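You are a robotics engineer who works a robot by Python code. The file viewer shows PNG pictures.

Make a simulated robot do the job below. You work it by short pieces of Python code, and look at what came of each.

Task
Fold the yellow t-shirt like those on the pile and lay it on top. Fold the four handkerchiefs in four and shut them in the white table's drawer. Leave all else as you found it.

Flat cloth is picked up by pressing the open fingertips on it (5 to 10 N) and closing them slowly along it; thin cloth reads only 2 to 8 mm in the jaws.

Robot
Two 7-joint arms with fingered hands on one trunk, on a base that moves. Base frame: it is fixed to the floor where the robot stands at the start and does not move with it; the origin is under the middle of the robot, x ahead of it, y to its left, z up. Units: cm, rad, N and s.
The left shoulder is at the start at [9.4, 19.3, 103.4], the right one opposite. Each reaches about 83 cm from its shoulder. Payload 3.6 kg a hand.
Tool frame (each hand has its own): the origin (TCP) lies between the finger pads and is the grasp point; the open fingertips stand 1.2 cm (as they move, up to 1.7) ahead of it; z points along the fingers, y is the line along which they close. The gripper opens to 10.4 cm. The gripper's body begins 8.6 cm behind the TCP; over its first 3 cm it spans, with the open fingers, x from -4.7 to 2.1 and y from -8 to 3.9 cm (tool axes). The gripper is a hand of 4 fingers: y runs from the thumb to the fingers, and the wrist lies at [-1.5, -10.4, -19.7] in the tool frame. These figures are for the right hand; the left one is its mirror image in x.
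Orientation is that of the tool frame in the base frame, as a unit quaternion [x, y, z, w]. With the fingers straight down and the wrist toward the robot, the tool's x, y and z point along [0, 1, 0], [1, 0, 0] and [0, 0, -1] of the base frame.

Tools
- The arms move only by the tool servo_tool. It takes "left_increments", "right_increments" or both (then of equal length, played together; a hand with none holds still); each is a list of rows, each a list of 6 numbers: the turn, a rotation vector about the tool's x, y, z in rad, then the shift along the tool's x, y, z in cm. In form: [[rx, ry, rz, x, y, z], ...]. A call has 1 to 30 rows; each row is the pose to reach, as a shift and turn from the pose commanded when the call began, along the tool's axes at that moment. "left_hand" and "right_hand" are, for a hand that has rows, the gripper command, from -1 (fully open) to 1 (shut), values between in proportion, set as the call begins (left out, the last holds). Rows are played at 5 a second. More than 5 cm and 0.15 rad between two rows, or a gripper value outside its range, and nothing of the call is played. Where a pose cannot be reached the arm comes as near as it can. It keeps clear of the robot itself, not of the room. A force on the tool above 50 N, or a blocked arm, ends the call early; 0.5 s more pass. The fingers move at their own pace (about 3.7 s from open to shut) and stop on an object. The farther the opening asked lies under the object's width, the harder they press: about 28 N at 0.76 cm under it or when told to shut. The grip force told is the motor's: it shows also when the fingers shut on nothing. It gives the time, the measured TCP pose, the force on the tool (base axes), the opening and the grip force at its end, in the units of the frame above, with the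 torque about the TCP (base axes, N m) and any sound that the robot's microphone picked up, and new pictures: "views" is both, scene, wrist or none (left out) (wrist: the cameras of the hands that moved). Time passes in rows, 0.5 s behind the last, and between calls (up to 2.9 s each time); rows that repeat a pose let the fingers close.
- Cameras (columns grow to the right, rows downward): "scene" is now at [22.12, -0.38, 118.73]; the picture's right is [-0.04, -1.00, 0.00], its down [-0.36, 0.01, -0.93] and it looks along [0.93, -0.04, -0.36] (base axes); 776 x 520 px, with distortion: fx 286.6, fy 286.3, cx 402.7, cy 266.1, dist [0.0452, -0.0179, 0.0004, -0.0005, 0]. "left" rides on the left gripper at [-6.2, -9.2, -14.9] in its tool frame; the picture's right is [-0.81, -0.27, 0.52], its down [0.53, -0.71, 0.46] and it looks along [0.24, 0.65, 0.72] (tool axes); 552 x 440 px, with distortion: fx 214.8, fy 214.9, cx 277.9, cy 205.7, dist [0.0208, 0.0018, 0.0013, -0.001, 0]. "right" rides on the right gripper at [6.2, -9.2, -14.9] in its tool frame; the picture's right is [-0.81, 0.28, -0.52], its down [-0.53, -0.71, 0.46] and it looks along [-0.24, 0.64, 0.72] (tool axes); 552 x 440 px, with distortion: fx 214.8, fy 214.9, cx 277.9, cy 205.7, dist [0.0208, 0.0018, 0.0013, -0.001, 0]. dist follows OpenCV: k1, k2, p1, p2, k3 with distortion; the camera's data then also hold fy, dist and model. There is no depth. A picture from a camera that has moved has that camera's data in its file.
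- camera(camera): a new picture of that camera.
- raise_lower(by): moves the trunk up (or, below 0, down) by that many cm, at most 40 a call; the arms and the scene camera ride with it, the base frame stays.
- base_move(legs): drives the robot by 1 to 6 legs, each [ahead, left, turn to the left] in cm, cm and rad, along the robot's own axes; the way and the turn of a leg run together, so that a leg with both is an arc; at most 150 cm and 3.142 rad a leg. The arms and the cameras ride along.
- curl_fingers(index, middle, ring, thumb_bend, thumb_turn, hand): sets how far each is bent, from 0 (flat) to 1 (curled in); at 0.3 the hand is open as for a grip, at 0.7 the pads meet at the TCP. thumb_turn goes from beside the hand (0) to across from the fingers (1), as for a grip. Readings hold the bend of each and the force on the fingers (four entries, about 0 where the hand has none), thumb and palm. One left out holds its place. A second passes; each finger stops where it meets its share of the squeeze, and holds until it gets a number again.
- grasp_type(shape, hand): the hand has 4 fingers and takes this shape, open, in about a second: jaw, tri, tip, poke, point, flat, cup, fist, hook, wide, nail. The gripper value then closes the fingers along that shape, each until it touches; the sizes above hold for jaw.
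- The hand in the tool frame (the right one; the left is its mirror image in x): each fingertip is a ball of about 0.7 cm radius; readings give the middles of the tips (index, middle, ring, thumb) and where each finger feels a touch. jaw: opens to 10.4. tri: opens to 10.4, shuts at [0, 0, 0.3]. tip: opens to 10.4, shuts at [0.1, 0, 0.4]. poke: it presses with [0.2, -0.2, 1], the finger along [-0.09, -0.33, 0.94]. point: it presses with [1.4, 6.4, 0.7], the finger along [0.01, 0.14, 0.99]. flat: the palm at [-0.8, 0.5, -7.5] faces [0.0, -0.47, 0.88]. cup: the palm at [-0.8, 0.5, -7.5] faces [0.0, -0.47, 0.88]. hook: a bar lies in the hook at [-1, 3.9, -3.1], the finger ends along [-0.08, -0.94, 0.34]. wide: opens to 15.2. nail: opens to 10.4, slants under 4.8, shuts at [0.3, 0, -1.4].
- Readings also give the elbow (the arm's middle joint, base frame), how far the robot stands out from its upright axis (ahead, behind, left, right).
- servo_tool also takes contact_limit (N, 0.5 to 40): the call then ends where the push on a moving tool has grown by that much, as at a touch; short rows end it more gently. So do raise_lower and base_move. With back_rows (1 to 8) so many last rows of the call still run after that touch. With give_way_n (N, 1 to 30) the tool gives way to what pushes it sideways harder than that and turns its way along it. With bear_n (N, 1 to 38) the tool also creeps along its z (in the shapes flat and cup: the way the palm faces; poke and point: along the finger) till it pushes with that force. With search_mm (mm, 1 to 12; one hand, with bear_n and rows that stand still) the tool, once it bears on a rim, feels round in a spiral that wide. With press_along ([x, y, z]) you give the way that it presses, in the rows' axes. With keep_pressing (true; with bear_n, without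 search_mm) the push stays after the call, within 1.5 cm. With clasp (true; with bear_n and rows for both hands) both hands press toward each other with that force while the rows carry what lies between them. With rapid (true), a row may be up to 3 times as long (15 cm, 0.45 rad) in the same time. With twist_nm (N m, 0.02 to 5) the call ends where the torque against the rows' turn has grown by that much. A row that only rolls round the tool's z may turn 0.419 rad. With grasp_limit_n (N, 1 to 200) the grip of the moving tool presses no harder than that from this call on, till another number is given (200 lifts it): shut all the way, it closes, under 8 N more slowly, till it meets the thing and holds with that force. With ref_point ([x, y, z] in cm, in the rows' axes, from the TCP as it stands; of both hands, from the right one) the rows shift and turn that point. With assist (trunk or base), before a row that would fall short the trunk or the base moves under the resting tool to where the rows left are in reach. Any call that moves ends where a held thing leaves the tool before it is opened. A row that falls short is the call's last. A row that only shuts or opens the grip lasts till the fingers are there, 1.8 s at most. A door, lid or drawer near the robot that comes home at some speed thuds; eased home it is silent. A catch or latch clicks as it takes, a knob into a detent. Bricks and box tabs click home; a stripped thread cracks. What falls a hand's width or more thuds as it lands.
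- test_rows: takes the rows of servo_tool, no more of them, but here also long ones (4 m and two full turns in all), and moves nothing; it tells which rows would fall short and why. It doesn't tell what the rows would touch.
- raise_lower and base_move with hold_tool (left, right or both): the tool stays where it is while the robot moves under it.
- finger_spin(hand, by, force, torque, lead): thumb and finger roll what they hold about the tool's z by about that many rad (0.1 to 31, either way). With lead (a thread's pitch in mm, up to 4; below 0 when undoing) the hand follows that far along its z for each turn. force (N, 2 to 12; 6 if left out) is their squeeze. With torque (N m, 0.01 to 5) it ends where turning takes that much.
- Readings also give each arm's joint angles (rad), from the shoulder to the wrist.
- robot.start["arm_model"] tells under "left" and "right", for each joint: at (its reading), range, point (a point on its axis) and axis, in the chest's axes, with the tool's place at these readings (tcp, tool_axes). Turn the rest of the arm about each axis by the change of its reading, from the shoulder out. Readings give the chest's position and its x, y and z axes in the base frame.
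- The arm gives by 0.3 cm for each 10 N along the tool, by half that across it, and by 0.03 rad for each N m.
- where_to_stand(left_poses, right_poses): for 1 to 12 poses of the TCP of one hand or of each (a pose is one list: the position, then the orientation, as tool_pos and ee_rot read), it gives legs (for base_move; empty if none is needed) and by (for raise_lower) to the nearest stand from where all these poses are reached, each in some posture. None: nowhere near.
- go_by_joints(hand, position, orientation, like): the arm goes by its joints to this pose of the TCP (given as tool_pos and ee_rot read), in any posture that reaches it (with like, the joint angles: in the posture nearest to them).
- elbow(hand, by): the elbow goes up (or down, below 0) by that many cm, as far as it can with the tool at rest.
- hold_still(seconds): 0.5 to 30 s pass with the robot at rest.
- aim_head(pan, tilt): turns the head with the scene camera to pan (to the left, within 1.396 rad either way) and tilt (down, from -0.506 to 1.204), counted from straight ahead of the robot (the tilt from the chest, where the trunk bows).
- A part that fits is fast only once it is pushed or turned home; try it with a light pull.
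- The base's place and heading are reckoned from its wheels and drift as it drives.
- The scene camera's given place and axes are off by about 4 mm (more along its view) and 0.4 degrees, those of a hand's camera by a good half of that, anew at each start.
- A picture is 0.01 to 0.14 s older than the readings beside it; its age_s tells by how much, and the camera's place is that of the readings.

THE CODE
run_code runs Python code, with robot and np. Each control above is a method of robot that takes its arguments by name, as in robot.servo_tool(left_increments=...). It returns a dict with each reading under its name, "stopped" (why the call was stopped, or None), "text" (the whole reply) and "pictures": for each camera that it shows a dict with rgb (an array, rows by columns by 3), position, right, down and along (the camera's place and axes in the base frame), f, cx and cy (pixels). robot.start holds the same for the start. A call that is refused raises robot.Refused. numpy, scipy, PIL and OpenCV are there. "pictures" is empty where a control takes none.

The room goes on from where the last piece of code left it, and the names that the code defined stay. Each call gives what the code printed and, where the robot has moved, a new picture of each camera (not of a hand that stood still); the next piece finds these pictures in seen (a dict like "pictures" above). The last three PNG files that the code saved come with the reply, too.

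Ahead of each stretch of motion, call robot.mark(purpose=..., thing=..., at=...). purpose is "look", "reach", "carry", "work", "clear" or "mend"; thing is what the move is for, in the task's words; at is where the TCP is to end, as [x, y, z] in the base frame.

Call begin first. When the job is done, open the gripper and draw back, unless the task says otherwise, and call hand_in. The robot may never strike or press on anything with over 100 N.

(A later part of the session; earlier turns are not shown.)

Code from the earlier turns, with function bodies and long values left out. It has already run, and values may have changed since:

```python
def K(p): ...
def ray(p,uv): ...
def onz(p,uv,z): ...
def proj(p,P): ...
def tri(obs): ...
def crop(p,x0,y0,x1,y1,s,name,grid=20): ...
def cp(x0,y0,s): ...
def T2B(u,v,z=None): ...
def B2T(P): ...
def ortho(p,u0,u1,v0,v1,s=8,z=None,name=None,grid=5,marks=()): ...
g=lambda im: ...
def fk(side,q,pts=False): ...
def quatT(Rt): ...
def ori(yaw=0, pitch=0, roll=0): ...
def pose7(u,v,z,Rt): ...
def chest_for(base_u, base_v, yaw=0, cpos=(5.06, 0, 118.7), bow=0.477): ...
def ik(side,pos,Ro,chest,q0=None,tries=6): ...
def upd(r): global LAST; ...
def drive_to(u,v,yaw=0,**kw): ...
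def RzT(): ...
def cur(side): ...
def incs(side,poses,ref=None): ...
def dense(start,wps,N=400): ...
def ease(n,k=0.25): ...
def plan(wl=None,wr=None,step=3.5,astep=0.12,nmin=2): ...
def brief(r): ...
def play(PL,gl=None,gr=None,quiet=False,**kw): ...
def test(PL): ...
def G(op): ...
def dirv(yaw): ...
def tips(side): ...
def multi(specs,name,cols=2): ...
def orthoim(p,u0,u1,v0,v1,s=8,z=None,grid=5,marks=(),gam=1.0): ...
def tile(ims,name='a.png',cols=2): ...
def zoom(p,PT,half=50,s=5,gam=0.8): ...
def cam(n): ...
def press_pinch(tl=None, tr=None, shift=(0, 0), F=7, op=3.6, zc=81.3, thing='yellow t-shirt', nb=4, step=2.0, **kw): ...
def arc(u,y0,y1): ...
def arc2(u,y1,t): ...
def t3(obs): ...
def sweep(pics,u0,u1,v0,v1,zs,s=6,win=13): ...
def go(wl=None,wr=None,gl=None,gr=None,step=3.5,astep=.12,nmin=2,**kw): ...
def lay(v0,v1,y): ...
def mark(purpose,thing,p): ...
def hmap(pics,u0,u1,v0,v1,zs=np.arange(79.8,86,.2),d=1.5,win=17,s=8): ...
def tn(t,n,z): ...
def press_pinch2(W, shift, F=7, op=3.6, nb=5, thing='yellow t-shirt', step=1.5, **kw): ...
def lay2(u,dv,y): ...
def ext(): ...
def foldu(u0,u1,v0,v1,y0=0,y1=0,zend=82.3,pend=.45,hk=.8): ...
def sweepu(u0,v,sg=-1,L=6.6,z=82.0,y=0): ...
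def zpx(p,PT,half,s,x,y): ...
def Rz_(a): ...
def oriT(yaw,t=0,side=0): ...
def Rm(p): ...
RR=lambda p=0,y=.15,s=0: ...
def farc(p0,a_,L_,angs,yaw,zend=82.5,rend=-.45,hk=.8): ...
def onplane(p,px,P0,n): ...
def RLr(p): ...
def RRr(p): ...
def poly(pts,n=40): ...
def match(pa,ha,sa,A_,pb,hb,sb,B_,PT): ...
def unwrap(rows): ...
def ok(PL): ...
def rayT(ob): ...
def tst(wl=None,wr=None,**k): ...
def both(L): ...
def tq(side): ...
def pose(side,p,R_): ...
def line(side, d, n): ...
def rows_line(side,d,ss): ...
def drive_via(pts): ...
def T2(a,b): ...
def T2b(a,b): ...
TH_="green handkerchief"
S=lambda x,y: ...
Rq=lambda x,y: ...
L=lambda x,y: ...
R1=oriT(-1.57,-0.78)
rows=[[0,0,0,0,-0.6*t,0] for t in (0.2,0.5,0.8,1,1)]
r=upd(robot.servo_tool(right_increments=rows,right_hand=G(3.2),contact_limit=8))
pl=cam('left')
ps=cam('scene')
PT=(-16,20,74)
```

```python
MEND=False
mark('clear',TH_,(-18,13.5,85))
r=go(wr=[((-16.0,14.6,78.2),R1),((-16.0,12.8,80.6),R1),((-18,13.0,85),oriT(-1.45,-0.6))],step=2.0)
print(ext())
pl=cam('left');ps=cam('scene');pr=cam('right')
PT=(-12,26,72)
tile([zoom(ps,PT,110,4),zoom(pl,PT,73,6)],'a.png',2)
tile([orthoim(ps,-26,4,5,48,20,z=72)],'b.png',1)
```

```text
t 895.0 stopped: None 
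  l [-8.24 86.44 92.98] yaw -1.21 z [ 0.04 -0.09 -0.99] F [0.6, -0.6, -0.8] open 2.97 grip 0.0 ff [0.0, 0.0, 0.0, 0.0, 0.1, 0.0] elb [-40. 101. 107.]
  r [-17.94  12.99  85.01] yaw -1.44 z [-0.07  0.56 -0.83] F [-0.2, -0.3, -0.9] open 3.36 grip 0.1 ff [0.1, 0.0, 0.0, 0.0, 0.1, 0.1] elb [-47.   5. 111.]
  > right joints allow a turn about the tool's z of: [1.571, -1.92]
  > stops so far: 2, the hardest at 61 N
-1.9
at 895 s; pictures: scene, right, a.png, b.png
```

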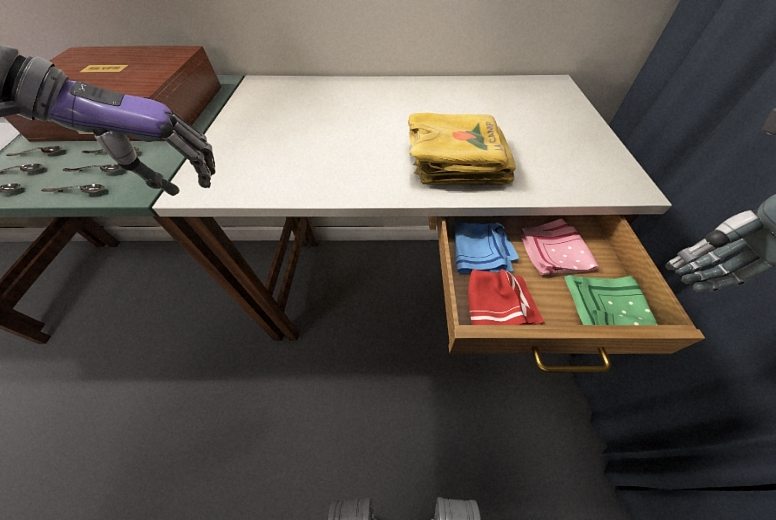

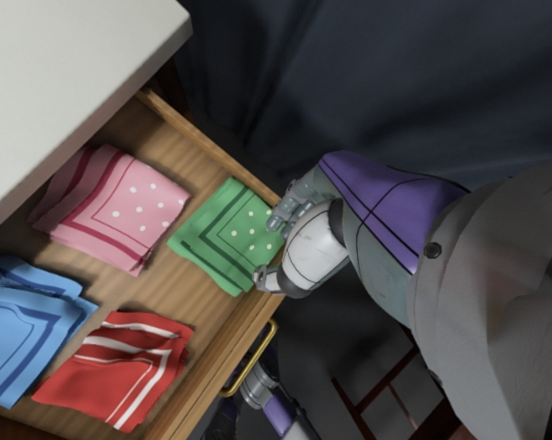

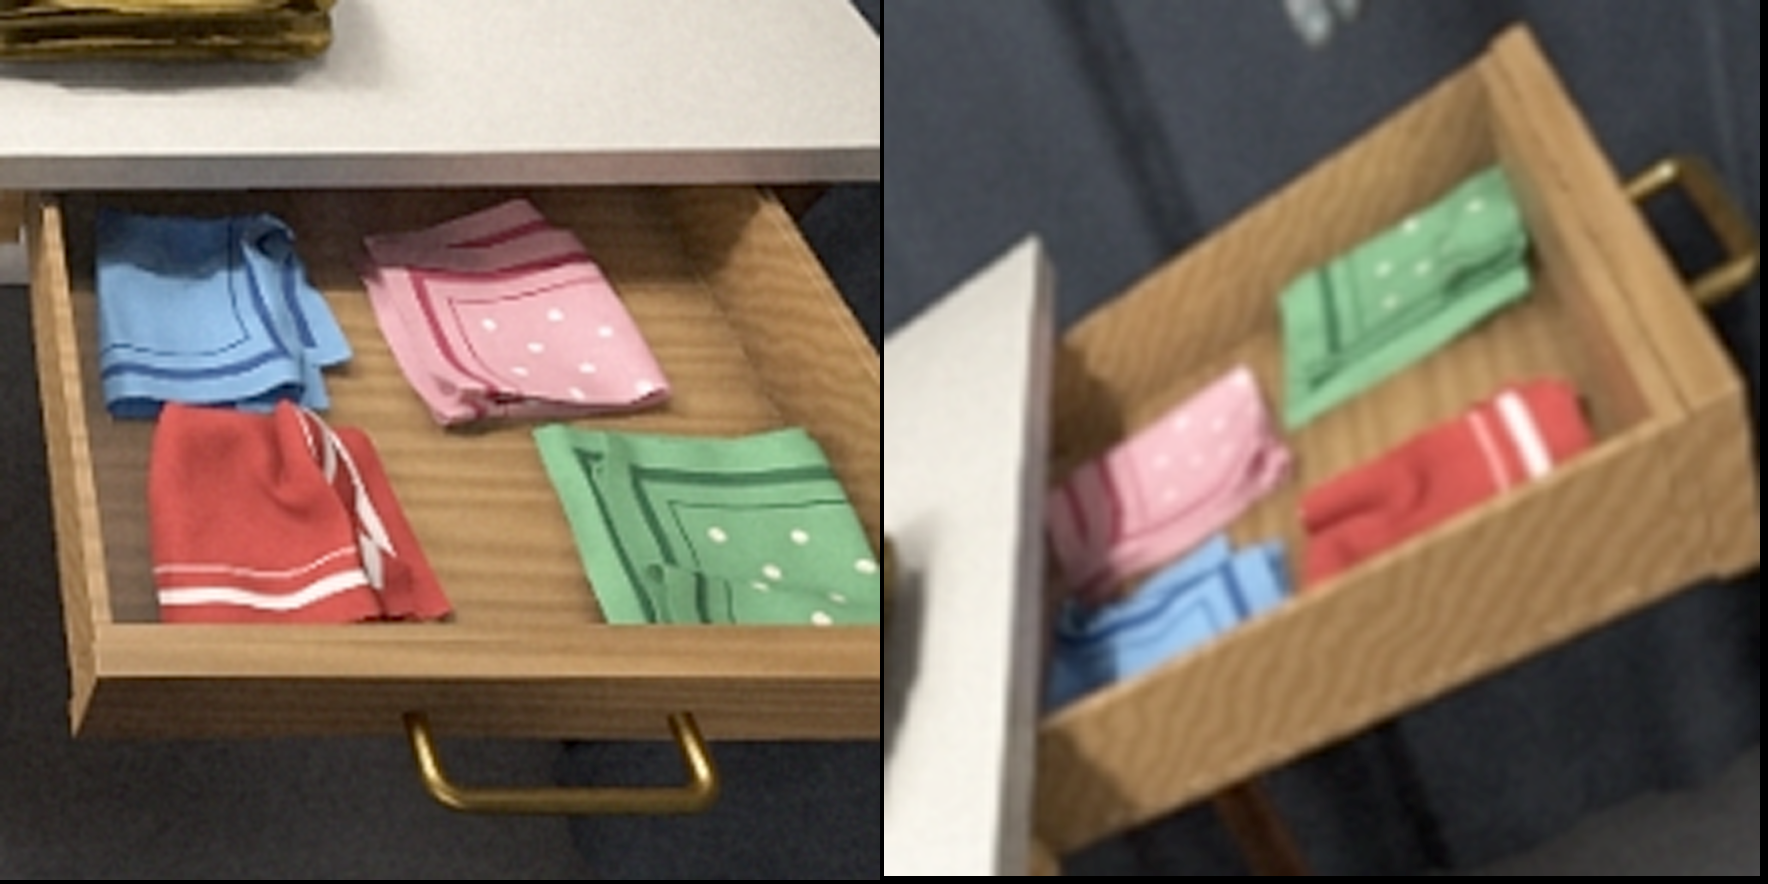

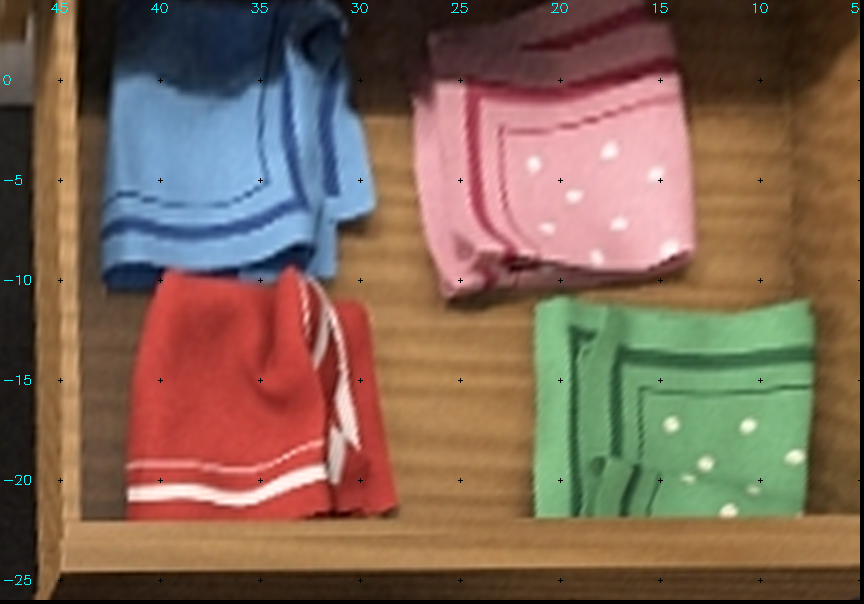

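```python
PG=(-16,14,72)
tile([zoom(ps,PG,55,8),zoom(pr,PG,73,6)],'a.png',2)
PR=(-12,34,72)
tile([zoom(ps,PR,73,6),zoom(pr,PR,110,4)],'b.png',2)
tile([zoom(pl,PG,40,11),zoom(pl,PR,40,11)],'c.png',2)
```

```text
at 895 s; pictures: a.png, b.png, c.png
```

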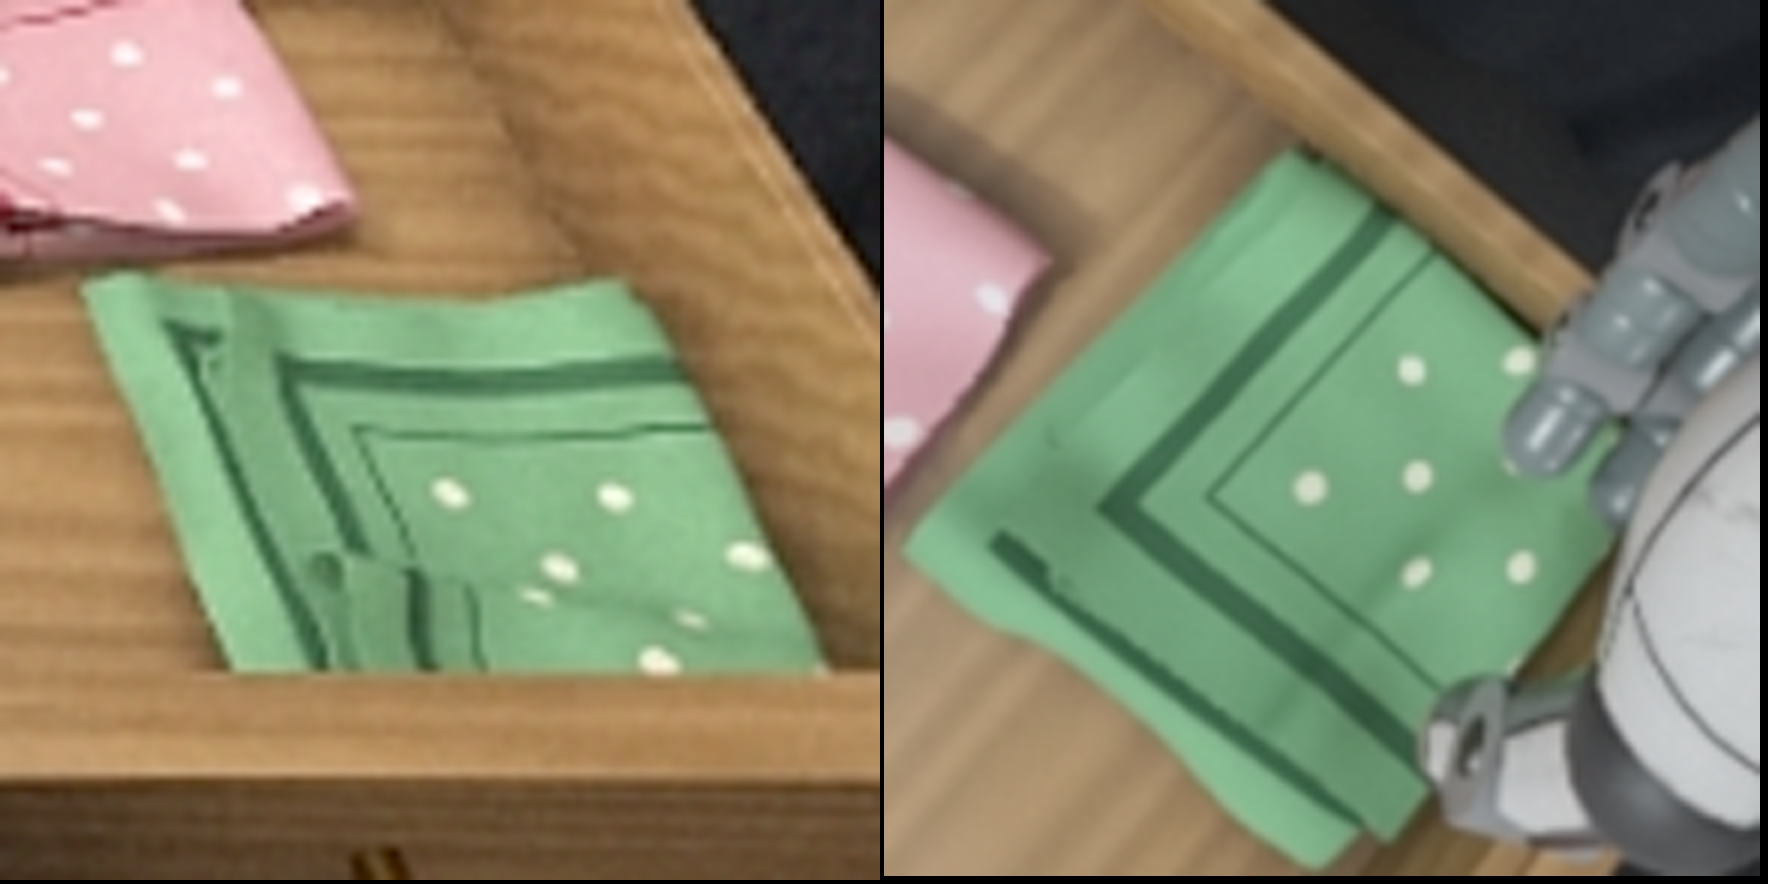

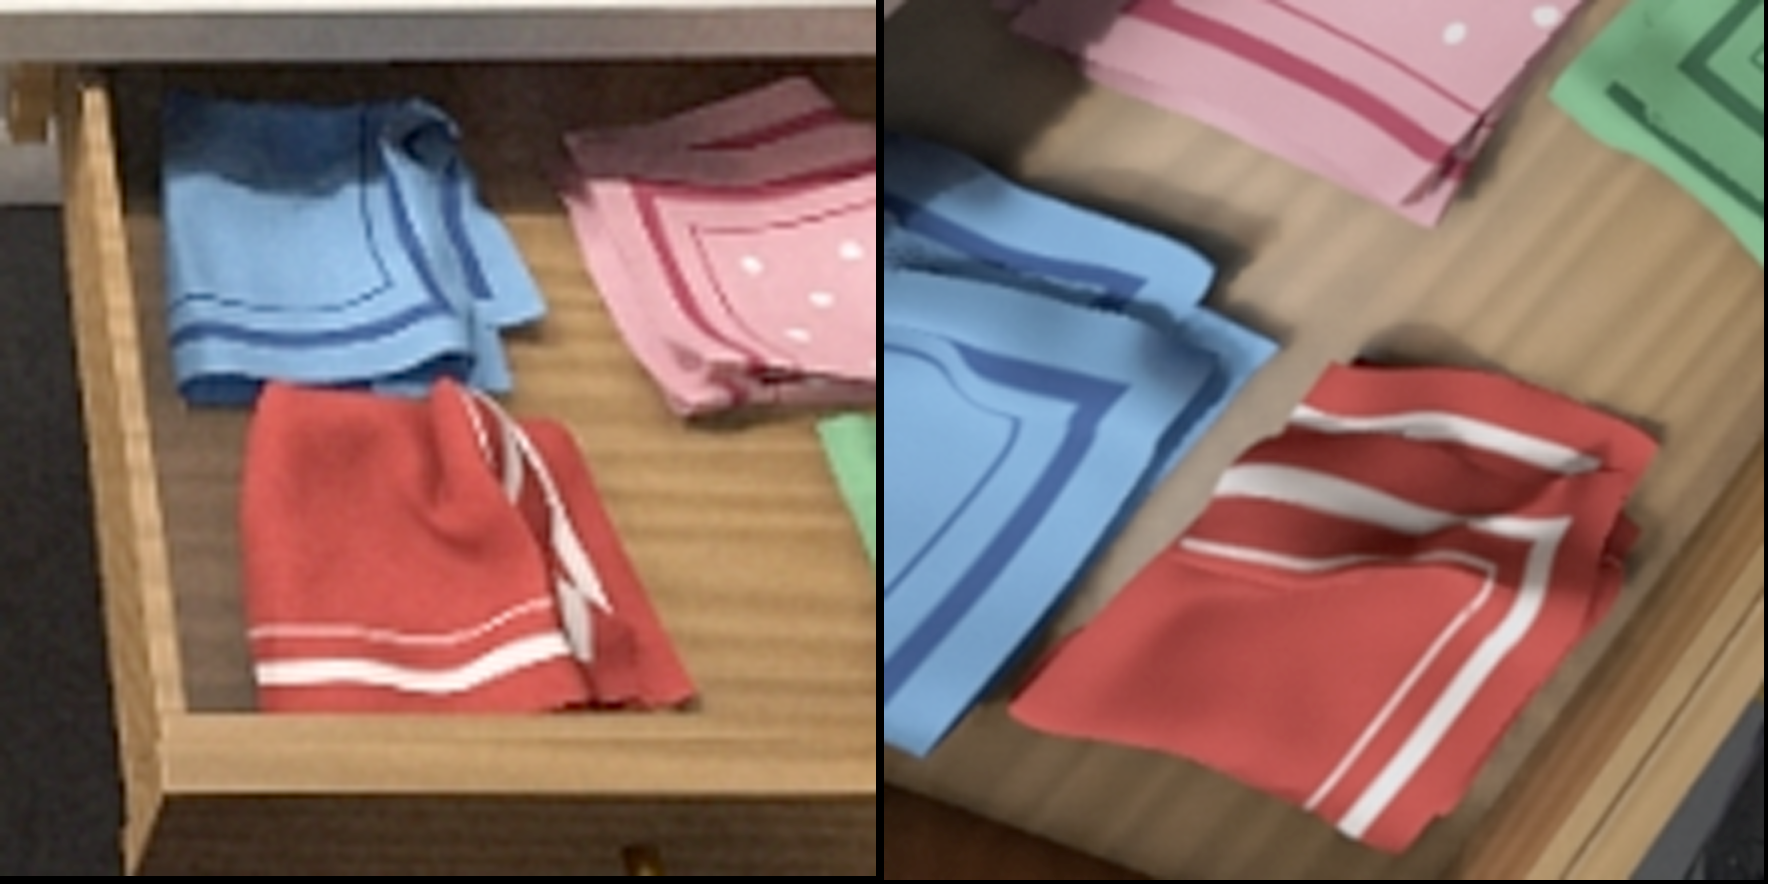

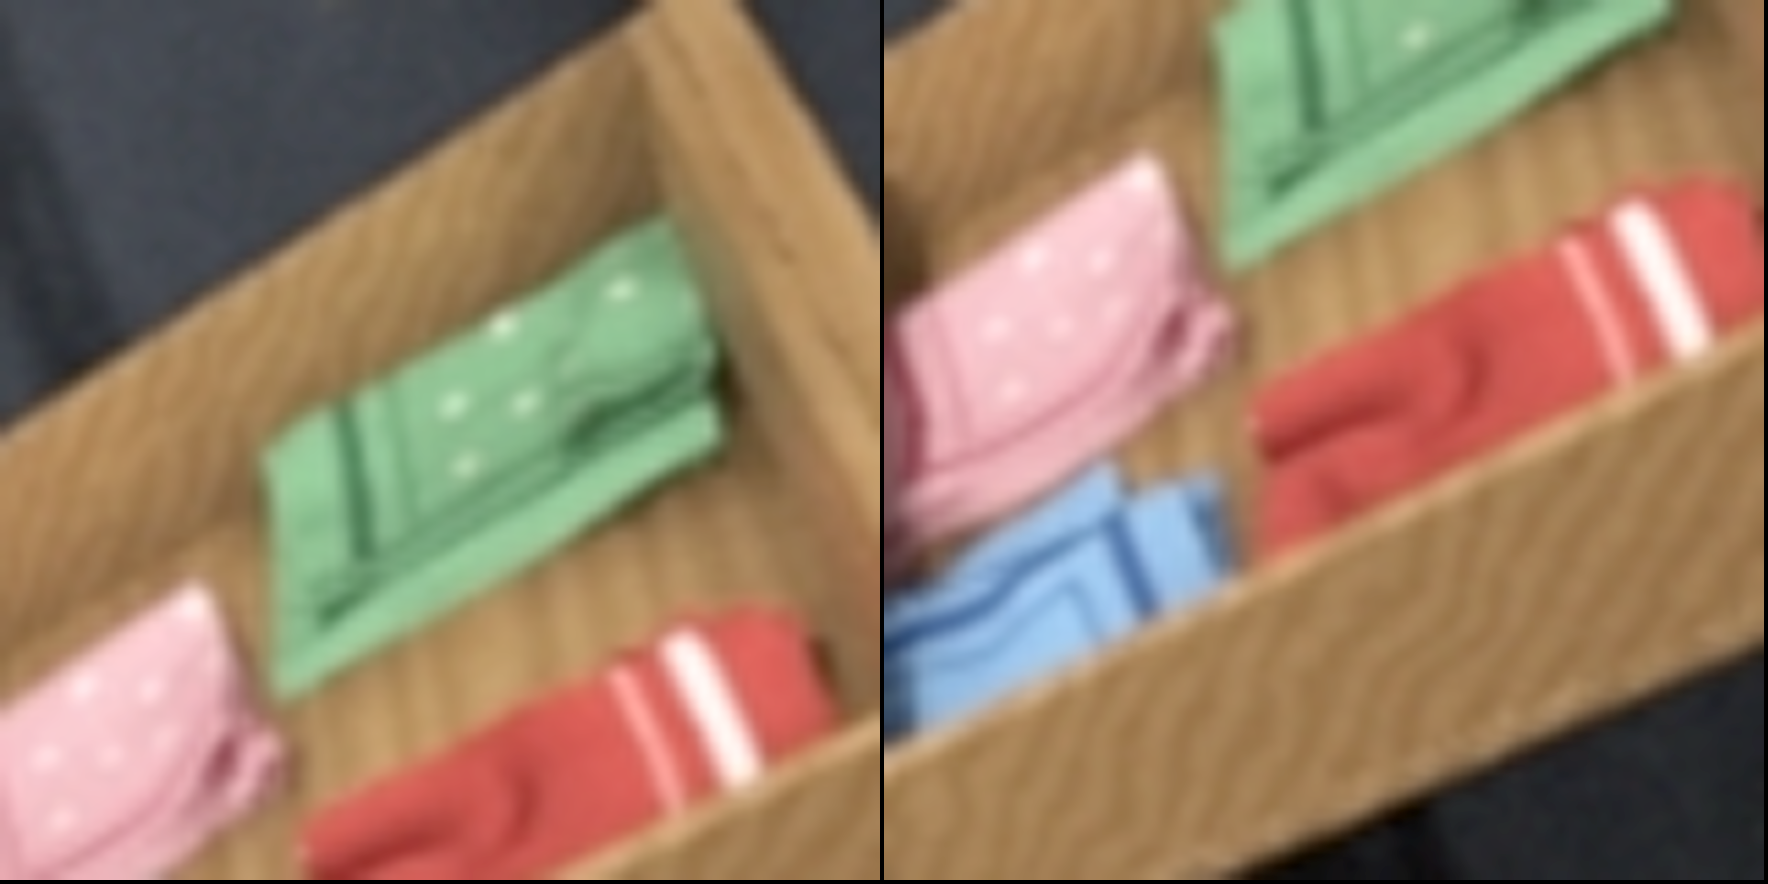

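```python
print('green')
for nm,a,b in [('dot1',(450,492),(426,489)),('dot2',(615,496),(527,369)),('dot3',(745,554),(635,360)),('dot4',(559,568),(533,477)),('dot5',(537,597),(532,572)),('dot6',(690,618),(637,567)),('line@fold',(705,427),(551,254)),('backcorner',(622,280),(410,148)),('freecorner',(82,287),(20,550)),('stripecorner',(278,357),(212,510))]:
    print(nm,t3([zpx(ps,PG,55,8,*a),zpx(pr,PG,73,6,*b)]))
print('red')
for nm,a,b in [('thin line back end',(462,392),(1183-880,541)),('stripe back end',(492,400),(1225-880,475)),('thin corner',(548,603),(1493-880,570)),('stripe corner',(590,658),(1572-880,518)),('backleft',(268,380),(1010-880,712)),('blue thin corner',(392,285),(1020-880,418)),('blue stripe corner',(453,315),(1128-880,388))]:
    print(nm,t3([zpx(ps,PR,73,6,*a),zpx(pr,PR,110,4,*b)]))
```

```text
green
dot1 (array([-16.75,  14.73,  71.94]), [0.55, 0.55])
dot2 (array([-16.85,  11.04,  72.  ]), [0.61, 0.61])
dot3 (array([-18.67,   9.25,  72.49]), [0.62, 0.62])
dot4 (array([-18.65,  12.95,  71.72]), [0.6, 0.6])
dot5 (array([-19.87,  14.65,  72.73]), [0.64, 0.64])
dot6 (array([-21.25,  13.04,  74.48]), [0.63, 0.63])
line@fold (array([-15.42,   8.69,  72.75]), [0.55, 0.55])
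backcorner (array([-11.44,   9.01,  73.18]), [0.5, 0.5])
freecorner (array([-10.66,  21.08,  71.59]), [0.38, 0.38])
stripecorner (array([-13.31,  17.81,  72.64]), [0.55, 0.55])
red
thin line back end (array([-11.4 ,  34.22,  74.66]), [0.36, 0.36])
stripe back end (array([-11.12,  32.99,  73.9 ]), [0.43, 0.43])
thin corner (array([-18.63,  32.6 ,  73.25]), [0.23, 0.23])
stripe corner (array([-19.89,  31.17,  71.94]), [0.22, 0.22])
backleft (array([-10.66,  40.15,  73.7 ]), [0.02, 0.02])
blue thin corner (array([-5.84, 34.9 , 72.88]), [0.03, 0.03])
blue stripe corner (array([-7.32, 33.07, 73.05]), [0.03, 0.03])
at 895 s; pictures: none, as the robot has not moved
```

```python
TH_="red handkerchief"
mark('work',TH_,(-12.4,33.5,72.8))
R2=oriT(-1.57,-0.3)
r=go(wr=[((-14.5,26,83),oriT(-1.55,-0.4)),((-12.4,33.3,77.5),R2)],gr=G(0.3),step=3.0)
ps=cam('scene');pr=cam('right')
tile([zoom(ps,PR,73,6),zoom(pr,PR,110,4)],'b.png',2)
print(tips('right'))
```

```text
t 897.5 stopped: None 
  l [-8.23 86.46 92.98] yaw -1.21 z [ 0.04 -0.09 -0.99] F [0.5, -0.7, -0.8] open 2.97 grip 0.0 ff [0.1, 0.0, 0.0, 0.0, 0.0, 0.0] elb [-40. 101. 107.]
  r [-12.46  33.37  77.53] yaw -1.57 z [-0.01  0.3  -0.95] F [-0.3, -0.3, -0.9] open 0.39 grip 0.1 ff [0.0, 0.1, 0.0, 0.1, 0.0, 0.0] elb [-30.  16. 111.]
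  > right joints allow a turn about the tool's z of: [1.222, -1.92]
  > stops so far: 2, the hardest at 61 N
[[-11.89  32.62  76.86]
 [-13.54  32.66  76.93]
 [-15.18  32.53  77.32]
 [-12.41  34.44  77.51]]
at 897 s; pictures: scene, right, b.png
```

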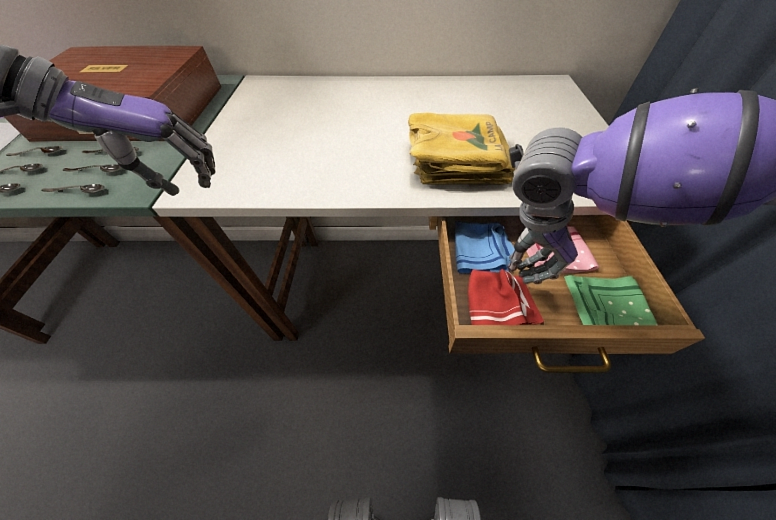

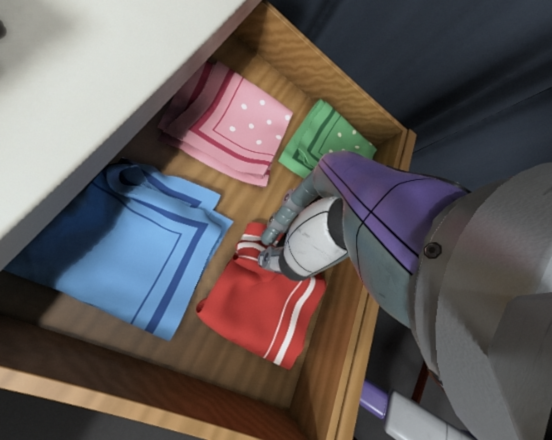

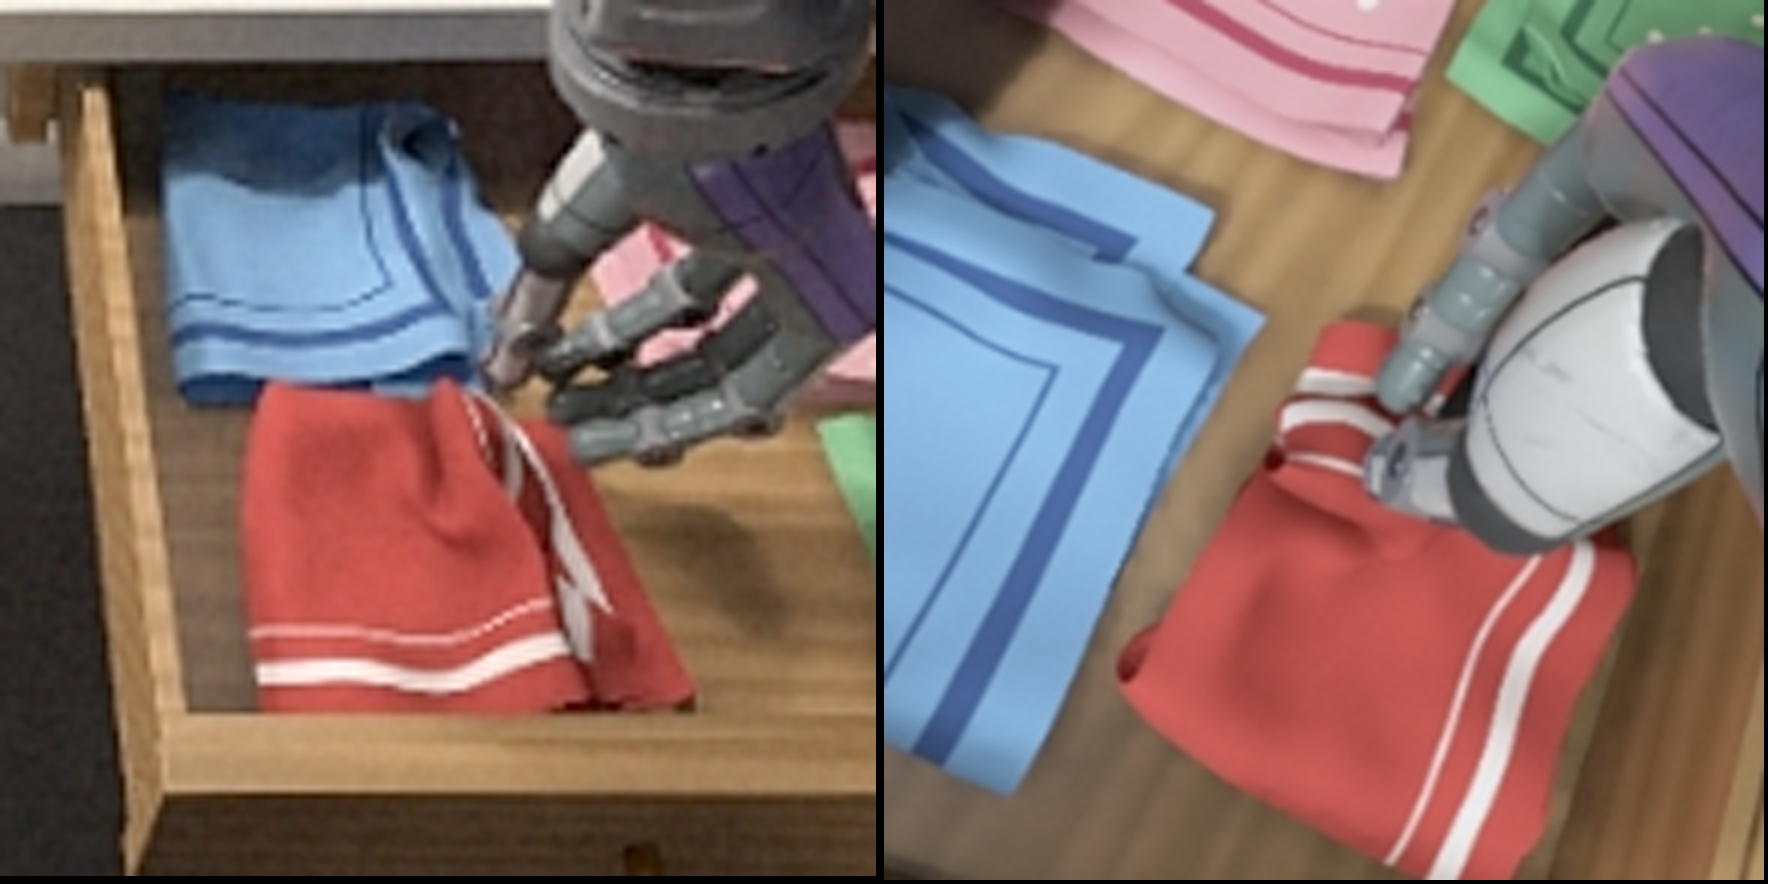

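```python
R3=oriT(-1.57,-0.12)
r=go(wr=[((-12.3,33.7,74.6),R3)],step=1.5,quiet=True)
p,R_=cur('right')
r=upd(robot.servo_tool(right_increments=rows_line('right',(0,0,-1),[0.4,0.8,1.2,1.5,1.8,2.1,2.3]),contact_limit=4));brief(r)
ps=cam('scene');pr=cam('right')
tile([zoom(ps,PR,73,6),zoom(pr,PR,110,4)],'b.png',2)
print(tips('right'))
```

```text
t 900.5 stopped: stopped in row 7 (right hand): the force on the tool changed by as much as was asked; the commanded pose now lies on the row's line, as far along as the tool got 
  l [-8.27 86.46 92.99] yaw -1.21 z [ 0.04 -0.09 -0.99] F [0.6, -0.9, -1.0] open 2.97 grip 0.1 ff [0.0, 0.0, 0.1, 0.0, 0.0, 0.0] elb [-40. 101. 107.]
  r [-12.19  33.68  72.67] yaw -1.57 z [ 0.01  0.12 -0.99] F [-0.1, -0.4, 1.8] open 0.24 grip 0.0 ff [0.0, 0.0, 0.1, 0.0, 0.0, 0.0] elb [-27.  20. 108.]
  > right joints allow a turn about the tool's z of: [0.524, -6.283]
  > stops so far: 2, the hardest at 61 N
  > stopped in row 7 (right hand): the force on the tool changed by as much as was asked; the commanded pose now lies on the row's line, as far along as the tool got
[[-11.57  32.98  72.2 ]
 [-13.24  32.8   72.13]
 [-14.91  32.83  72.58]
 [-12.14  34.72  72.45]]
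at 901 s; pictures: scene, right, b.png
```

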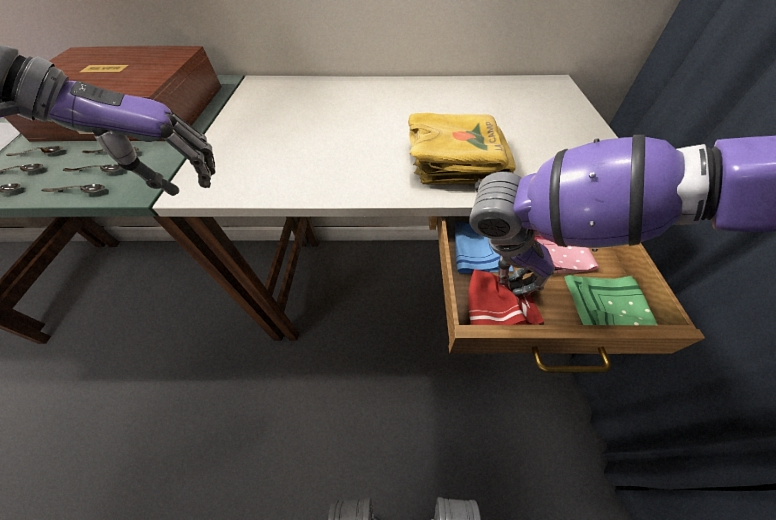

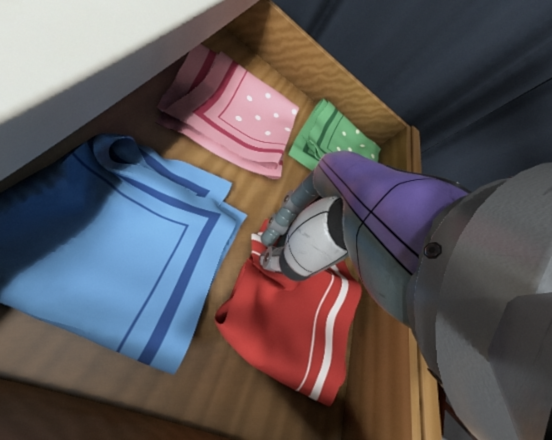

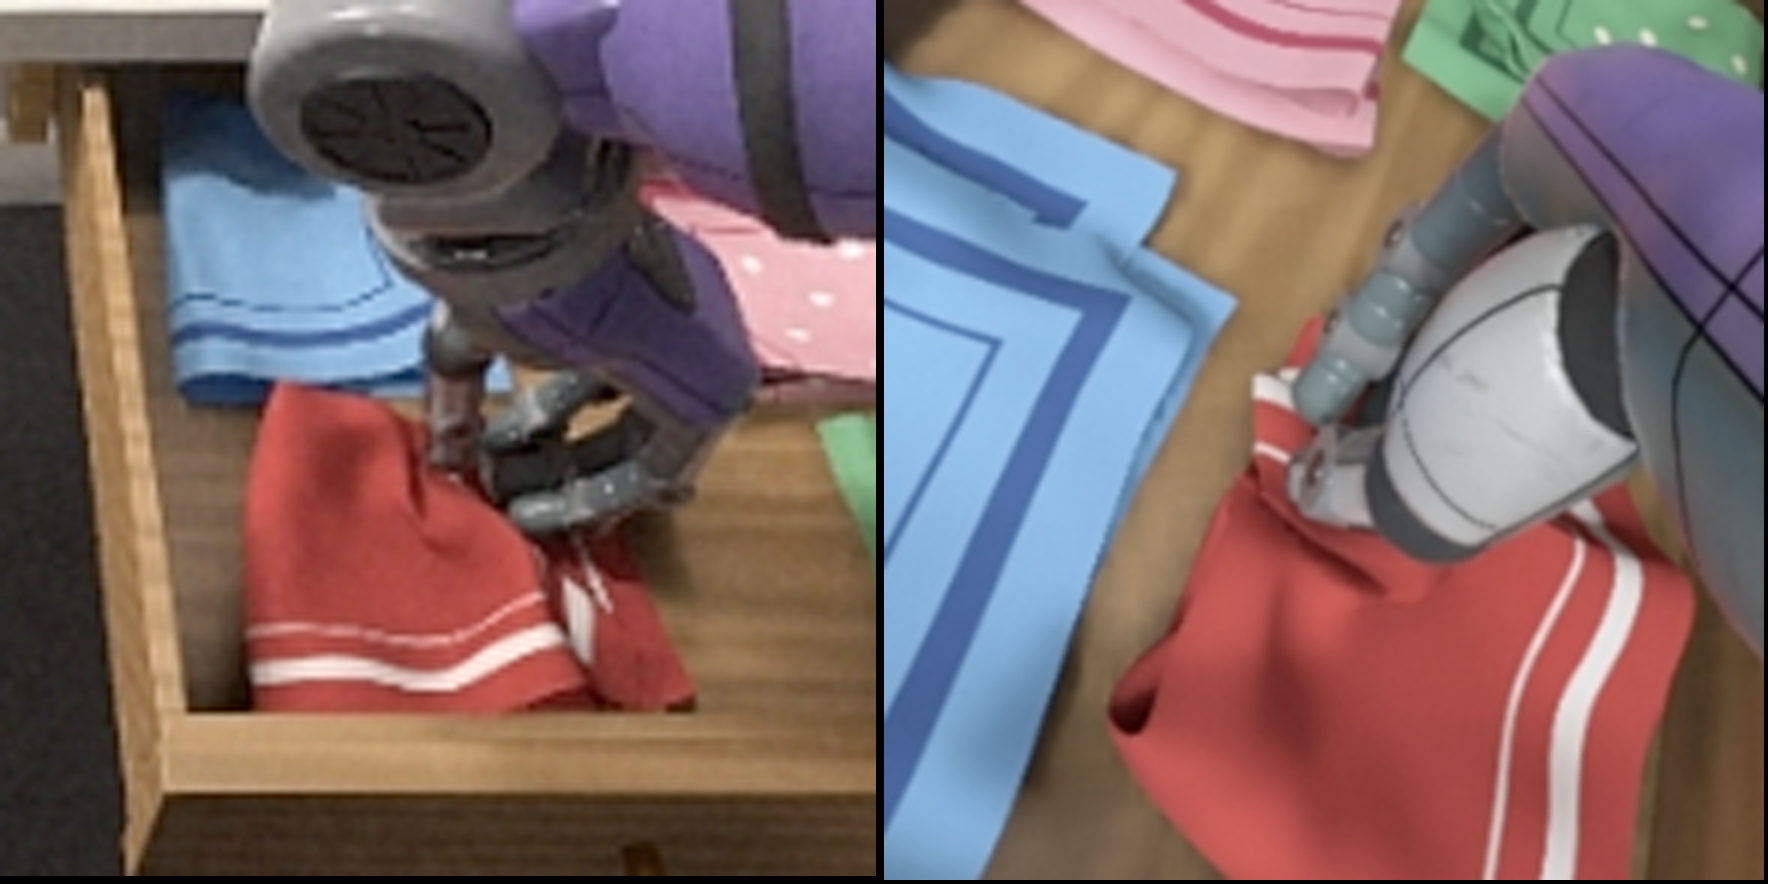

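```python
r=go(wr=[((-12.2,32.9,73.1),R3),((-12.2,31.4,73.9),R3),((-12.6,30.0,76.5),oriT(-1.57,-0.2))],step=1.0,quiet=True)
mark('clear',TH_,(-19,27,84))
r=go(wr=[((-18,27,84),oriT(-1.2,-0.2))],gr=G(3.2),step=3)
ps=cam('scene');pr=cam('right');pl=cam('left')
tile([zoom(ps,PR,73,6),zoom(pr,PR,110,4)],'b.png',2)
print(ext())
```

```text
t 904.1 stopped: None 
  l [-8.24 86.45 92.97] yaw -1.21 z [ 0.04 -0.09 -0.99] F [0.5, -0.5, -0.8] open 2.97 grip 0.0 ff [0.0, 0.0, 0.0, 0.0, 0.1, 0.1] elb [-40. 101. 107.]
  r [-18.01  26.96  84.01] yaw -1.20 z [-0.08  0.19 -0.98] F [-0.3, -0.1, -0.8] open 3.09 grip 0.0 ff [0.0, 0.0, 0.1, 0.1, 0.1, 0.0] elb [-37.   9. 114.]
  > right joints allow a turn about the tool's z of: [1.047, -4.887]
  > stops so far: 2, the hardest at 61 N
2.1
at 904 s; pictures: scene, right, b.png
```

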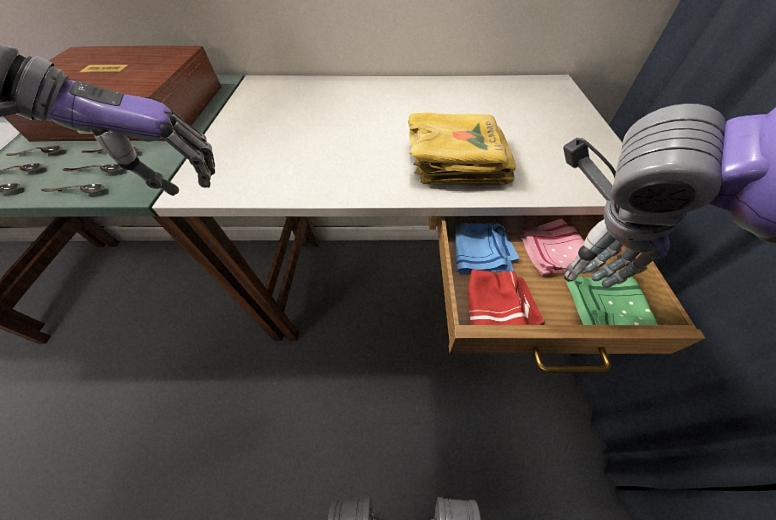

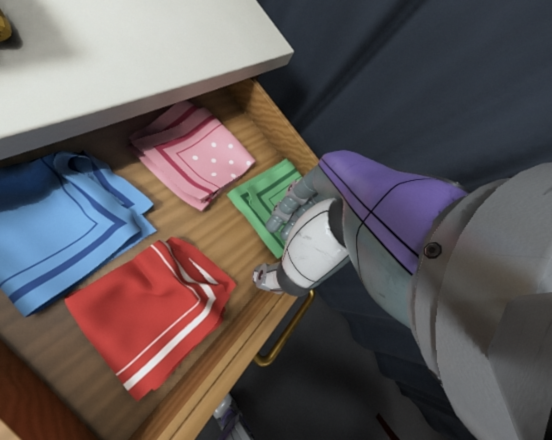

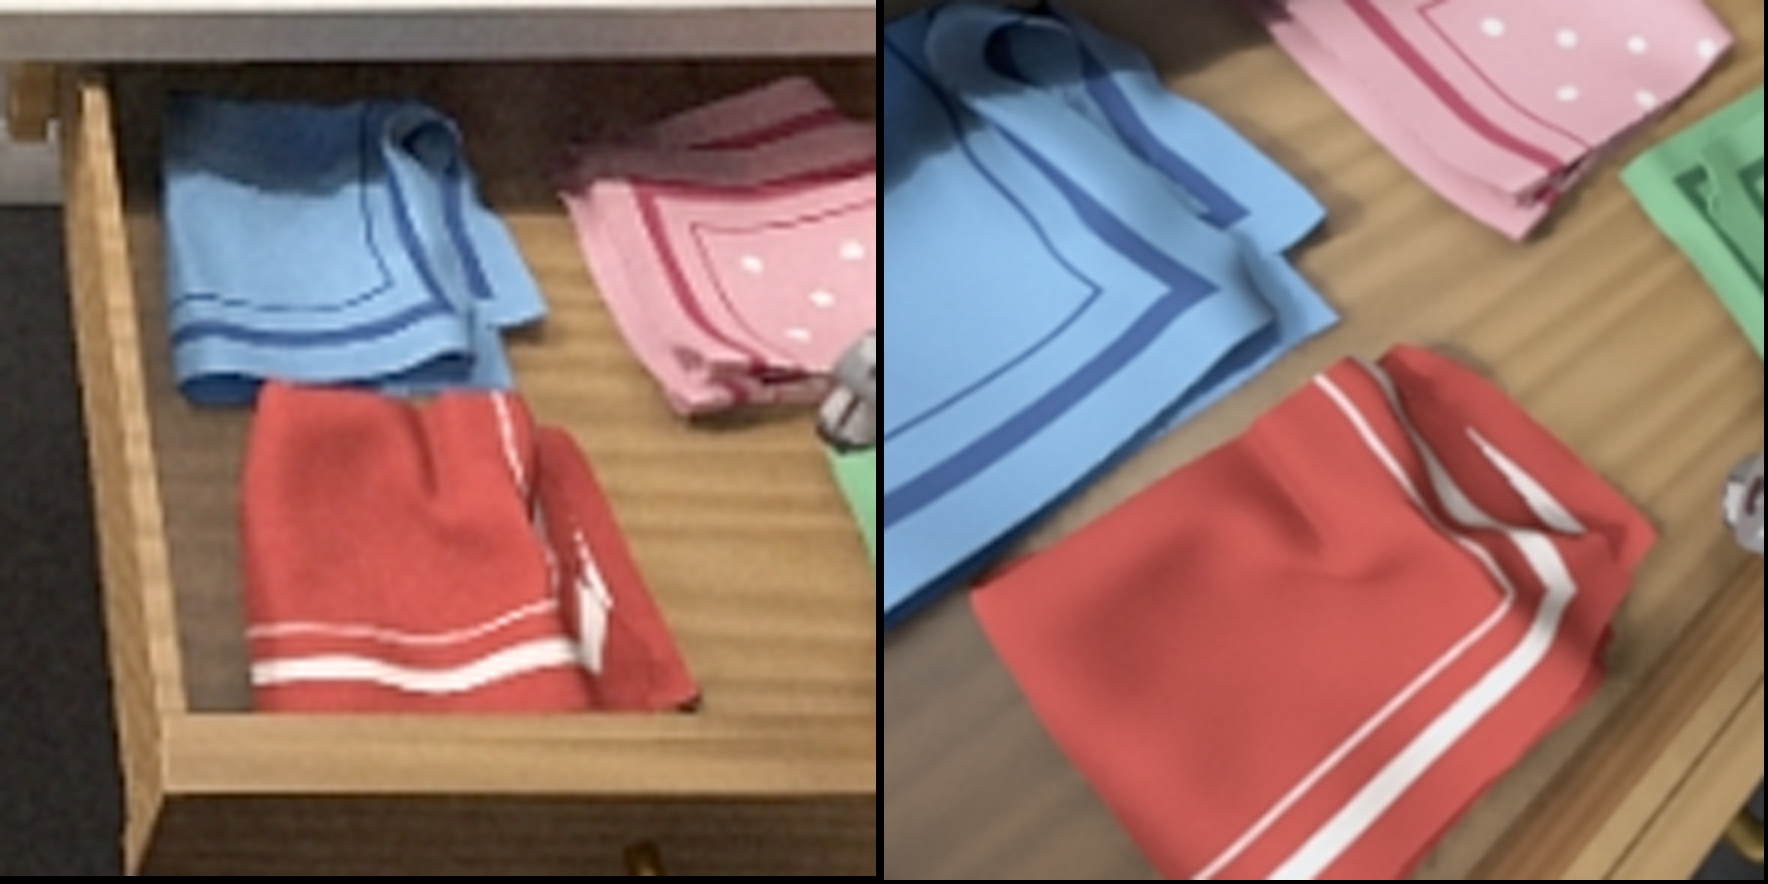

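```python
for nm,a,b in [('thin line back end',(497,393),(1316-880,376)),('thin corner',(553,605),(1510-880,596)),('backleft',(268,380),(972-880,590)),('corner',(697,697),(1655-880,535)),('blue thin corner',(392,285),(1100-880,290)),('blue loop top',(415,105),(1000-880,3))]:
    print(nm,t3([zpx(ps,PR,73,6,*a),zpx(pr,PR,110,4,*b)]))
PH=(-28.7,27.5,73.2)
tile([zoom(ps,PH,55,8),zoom(pr,PH,55,8)],'a.png',2)
tile([zoom(pl,PH,55,8)],'b.png',1)
```

```text
thin line back end (array([-10.76,  32.82,  73.48]), [0.43, 0.43])
thin corner (array([-18.7 ,  32.68,  73.13]), [0.37, 0.37])
backleft (array([-10.47,  40.37,  73.75]), [0.26, 0.26])
corner (array([-20.85,  28.16,  71.07]), [0.46, 0.46])
blue thin corner (array([-5.9 , 35.26, 73.22]), [0.3, 0.3])
blue loop top (array([ 1.38, 33.15, 74.51]), [0.07, 0.07])
at 904 s; pictures: a.png, b.png
```

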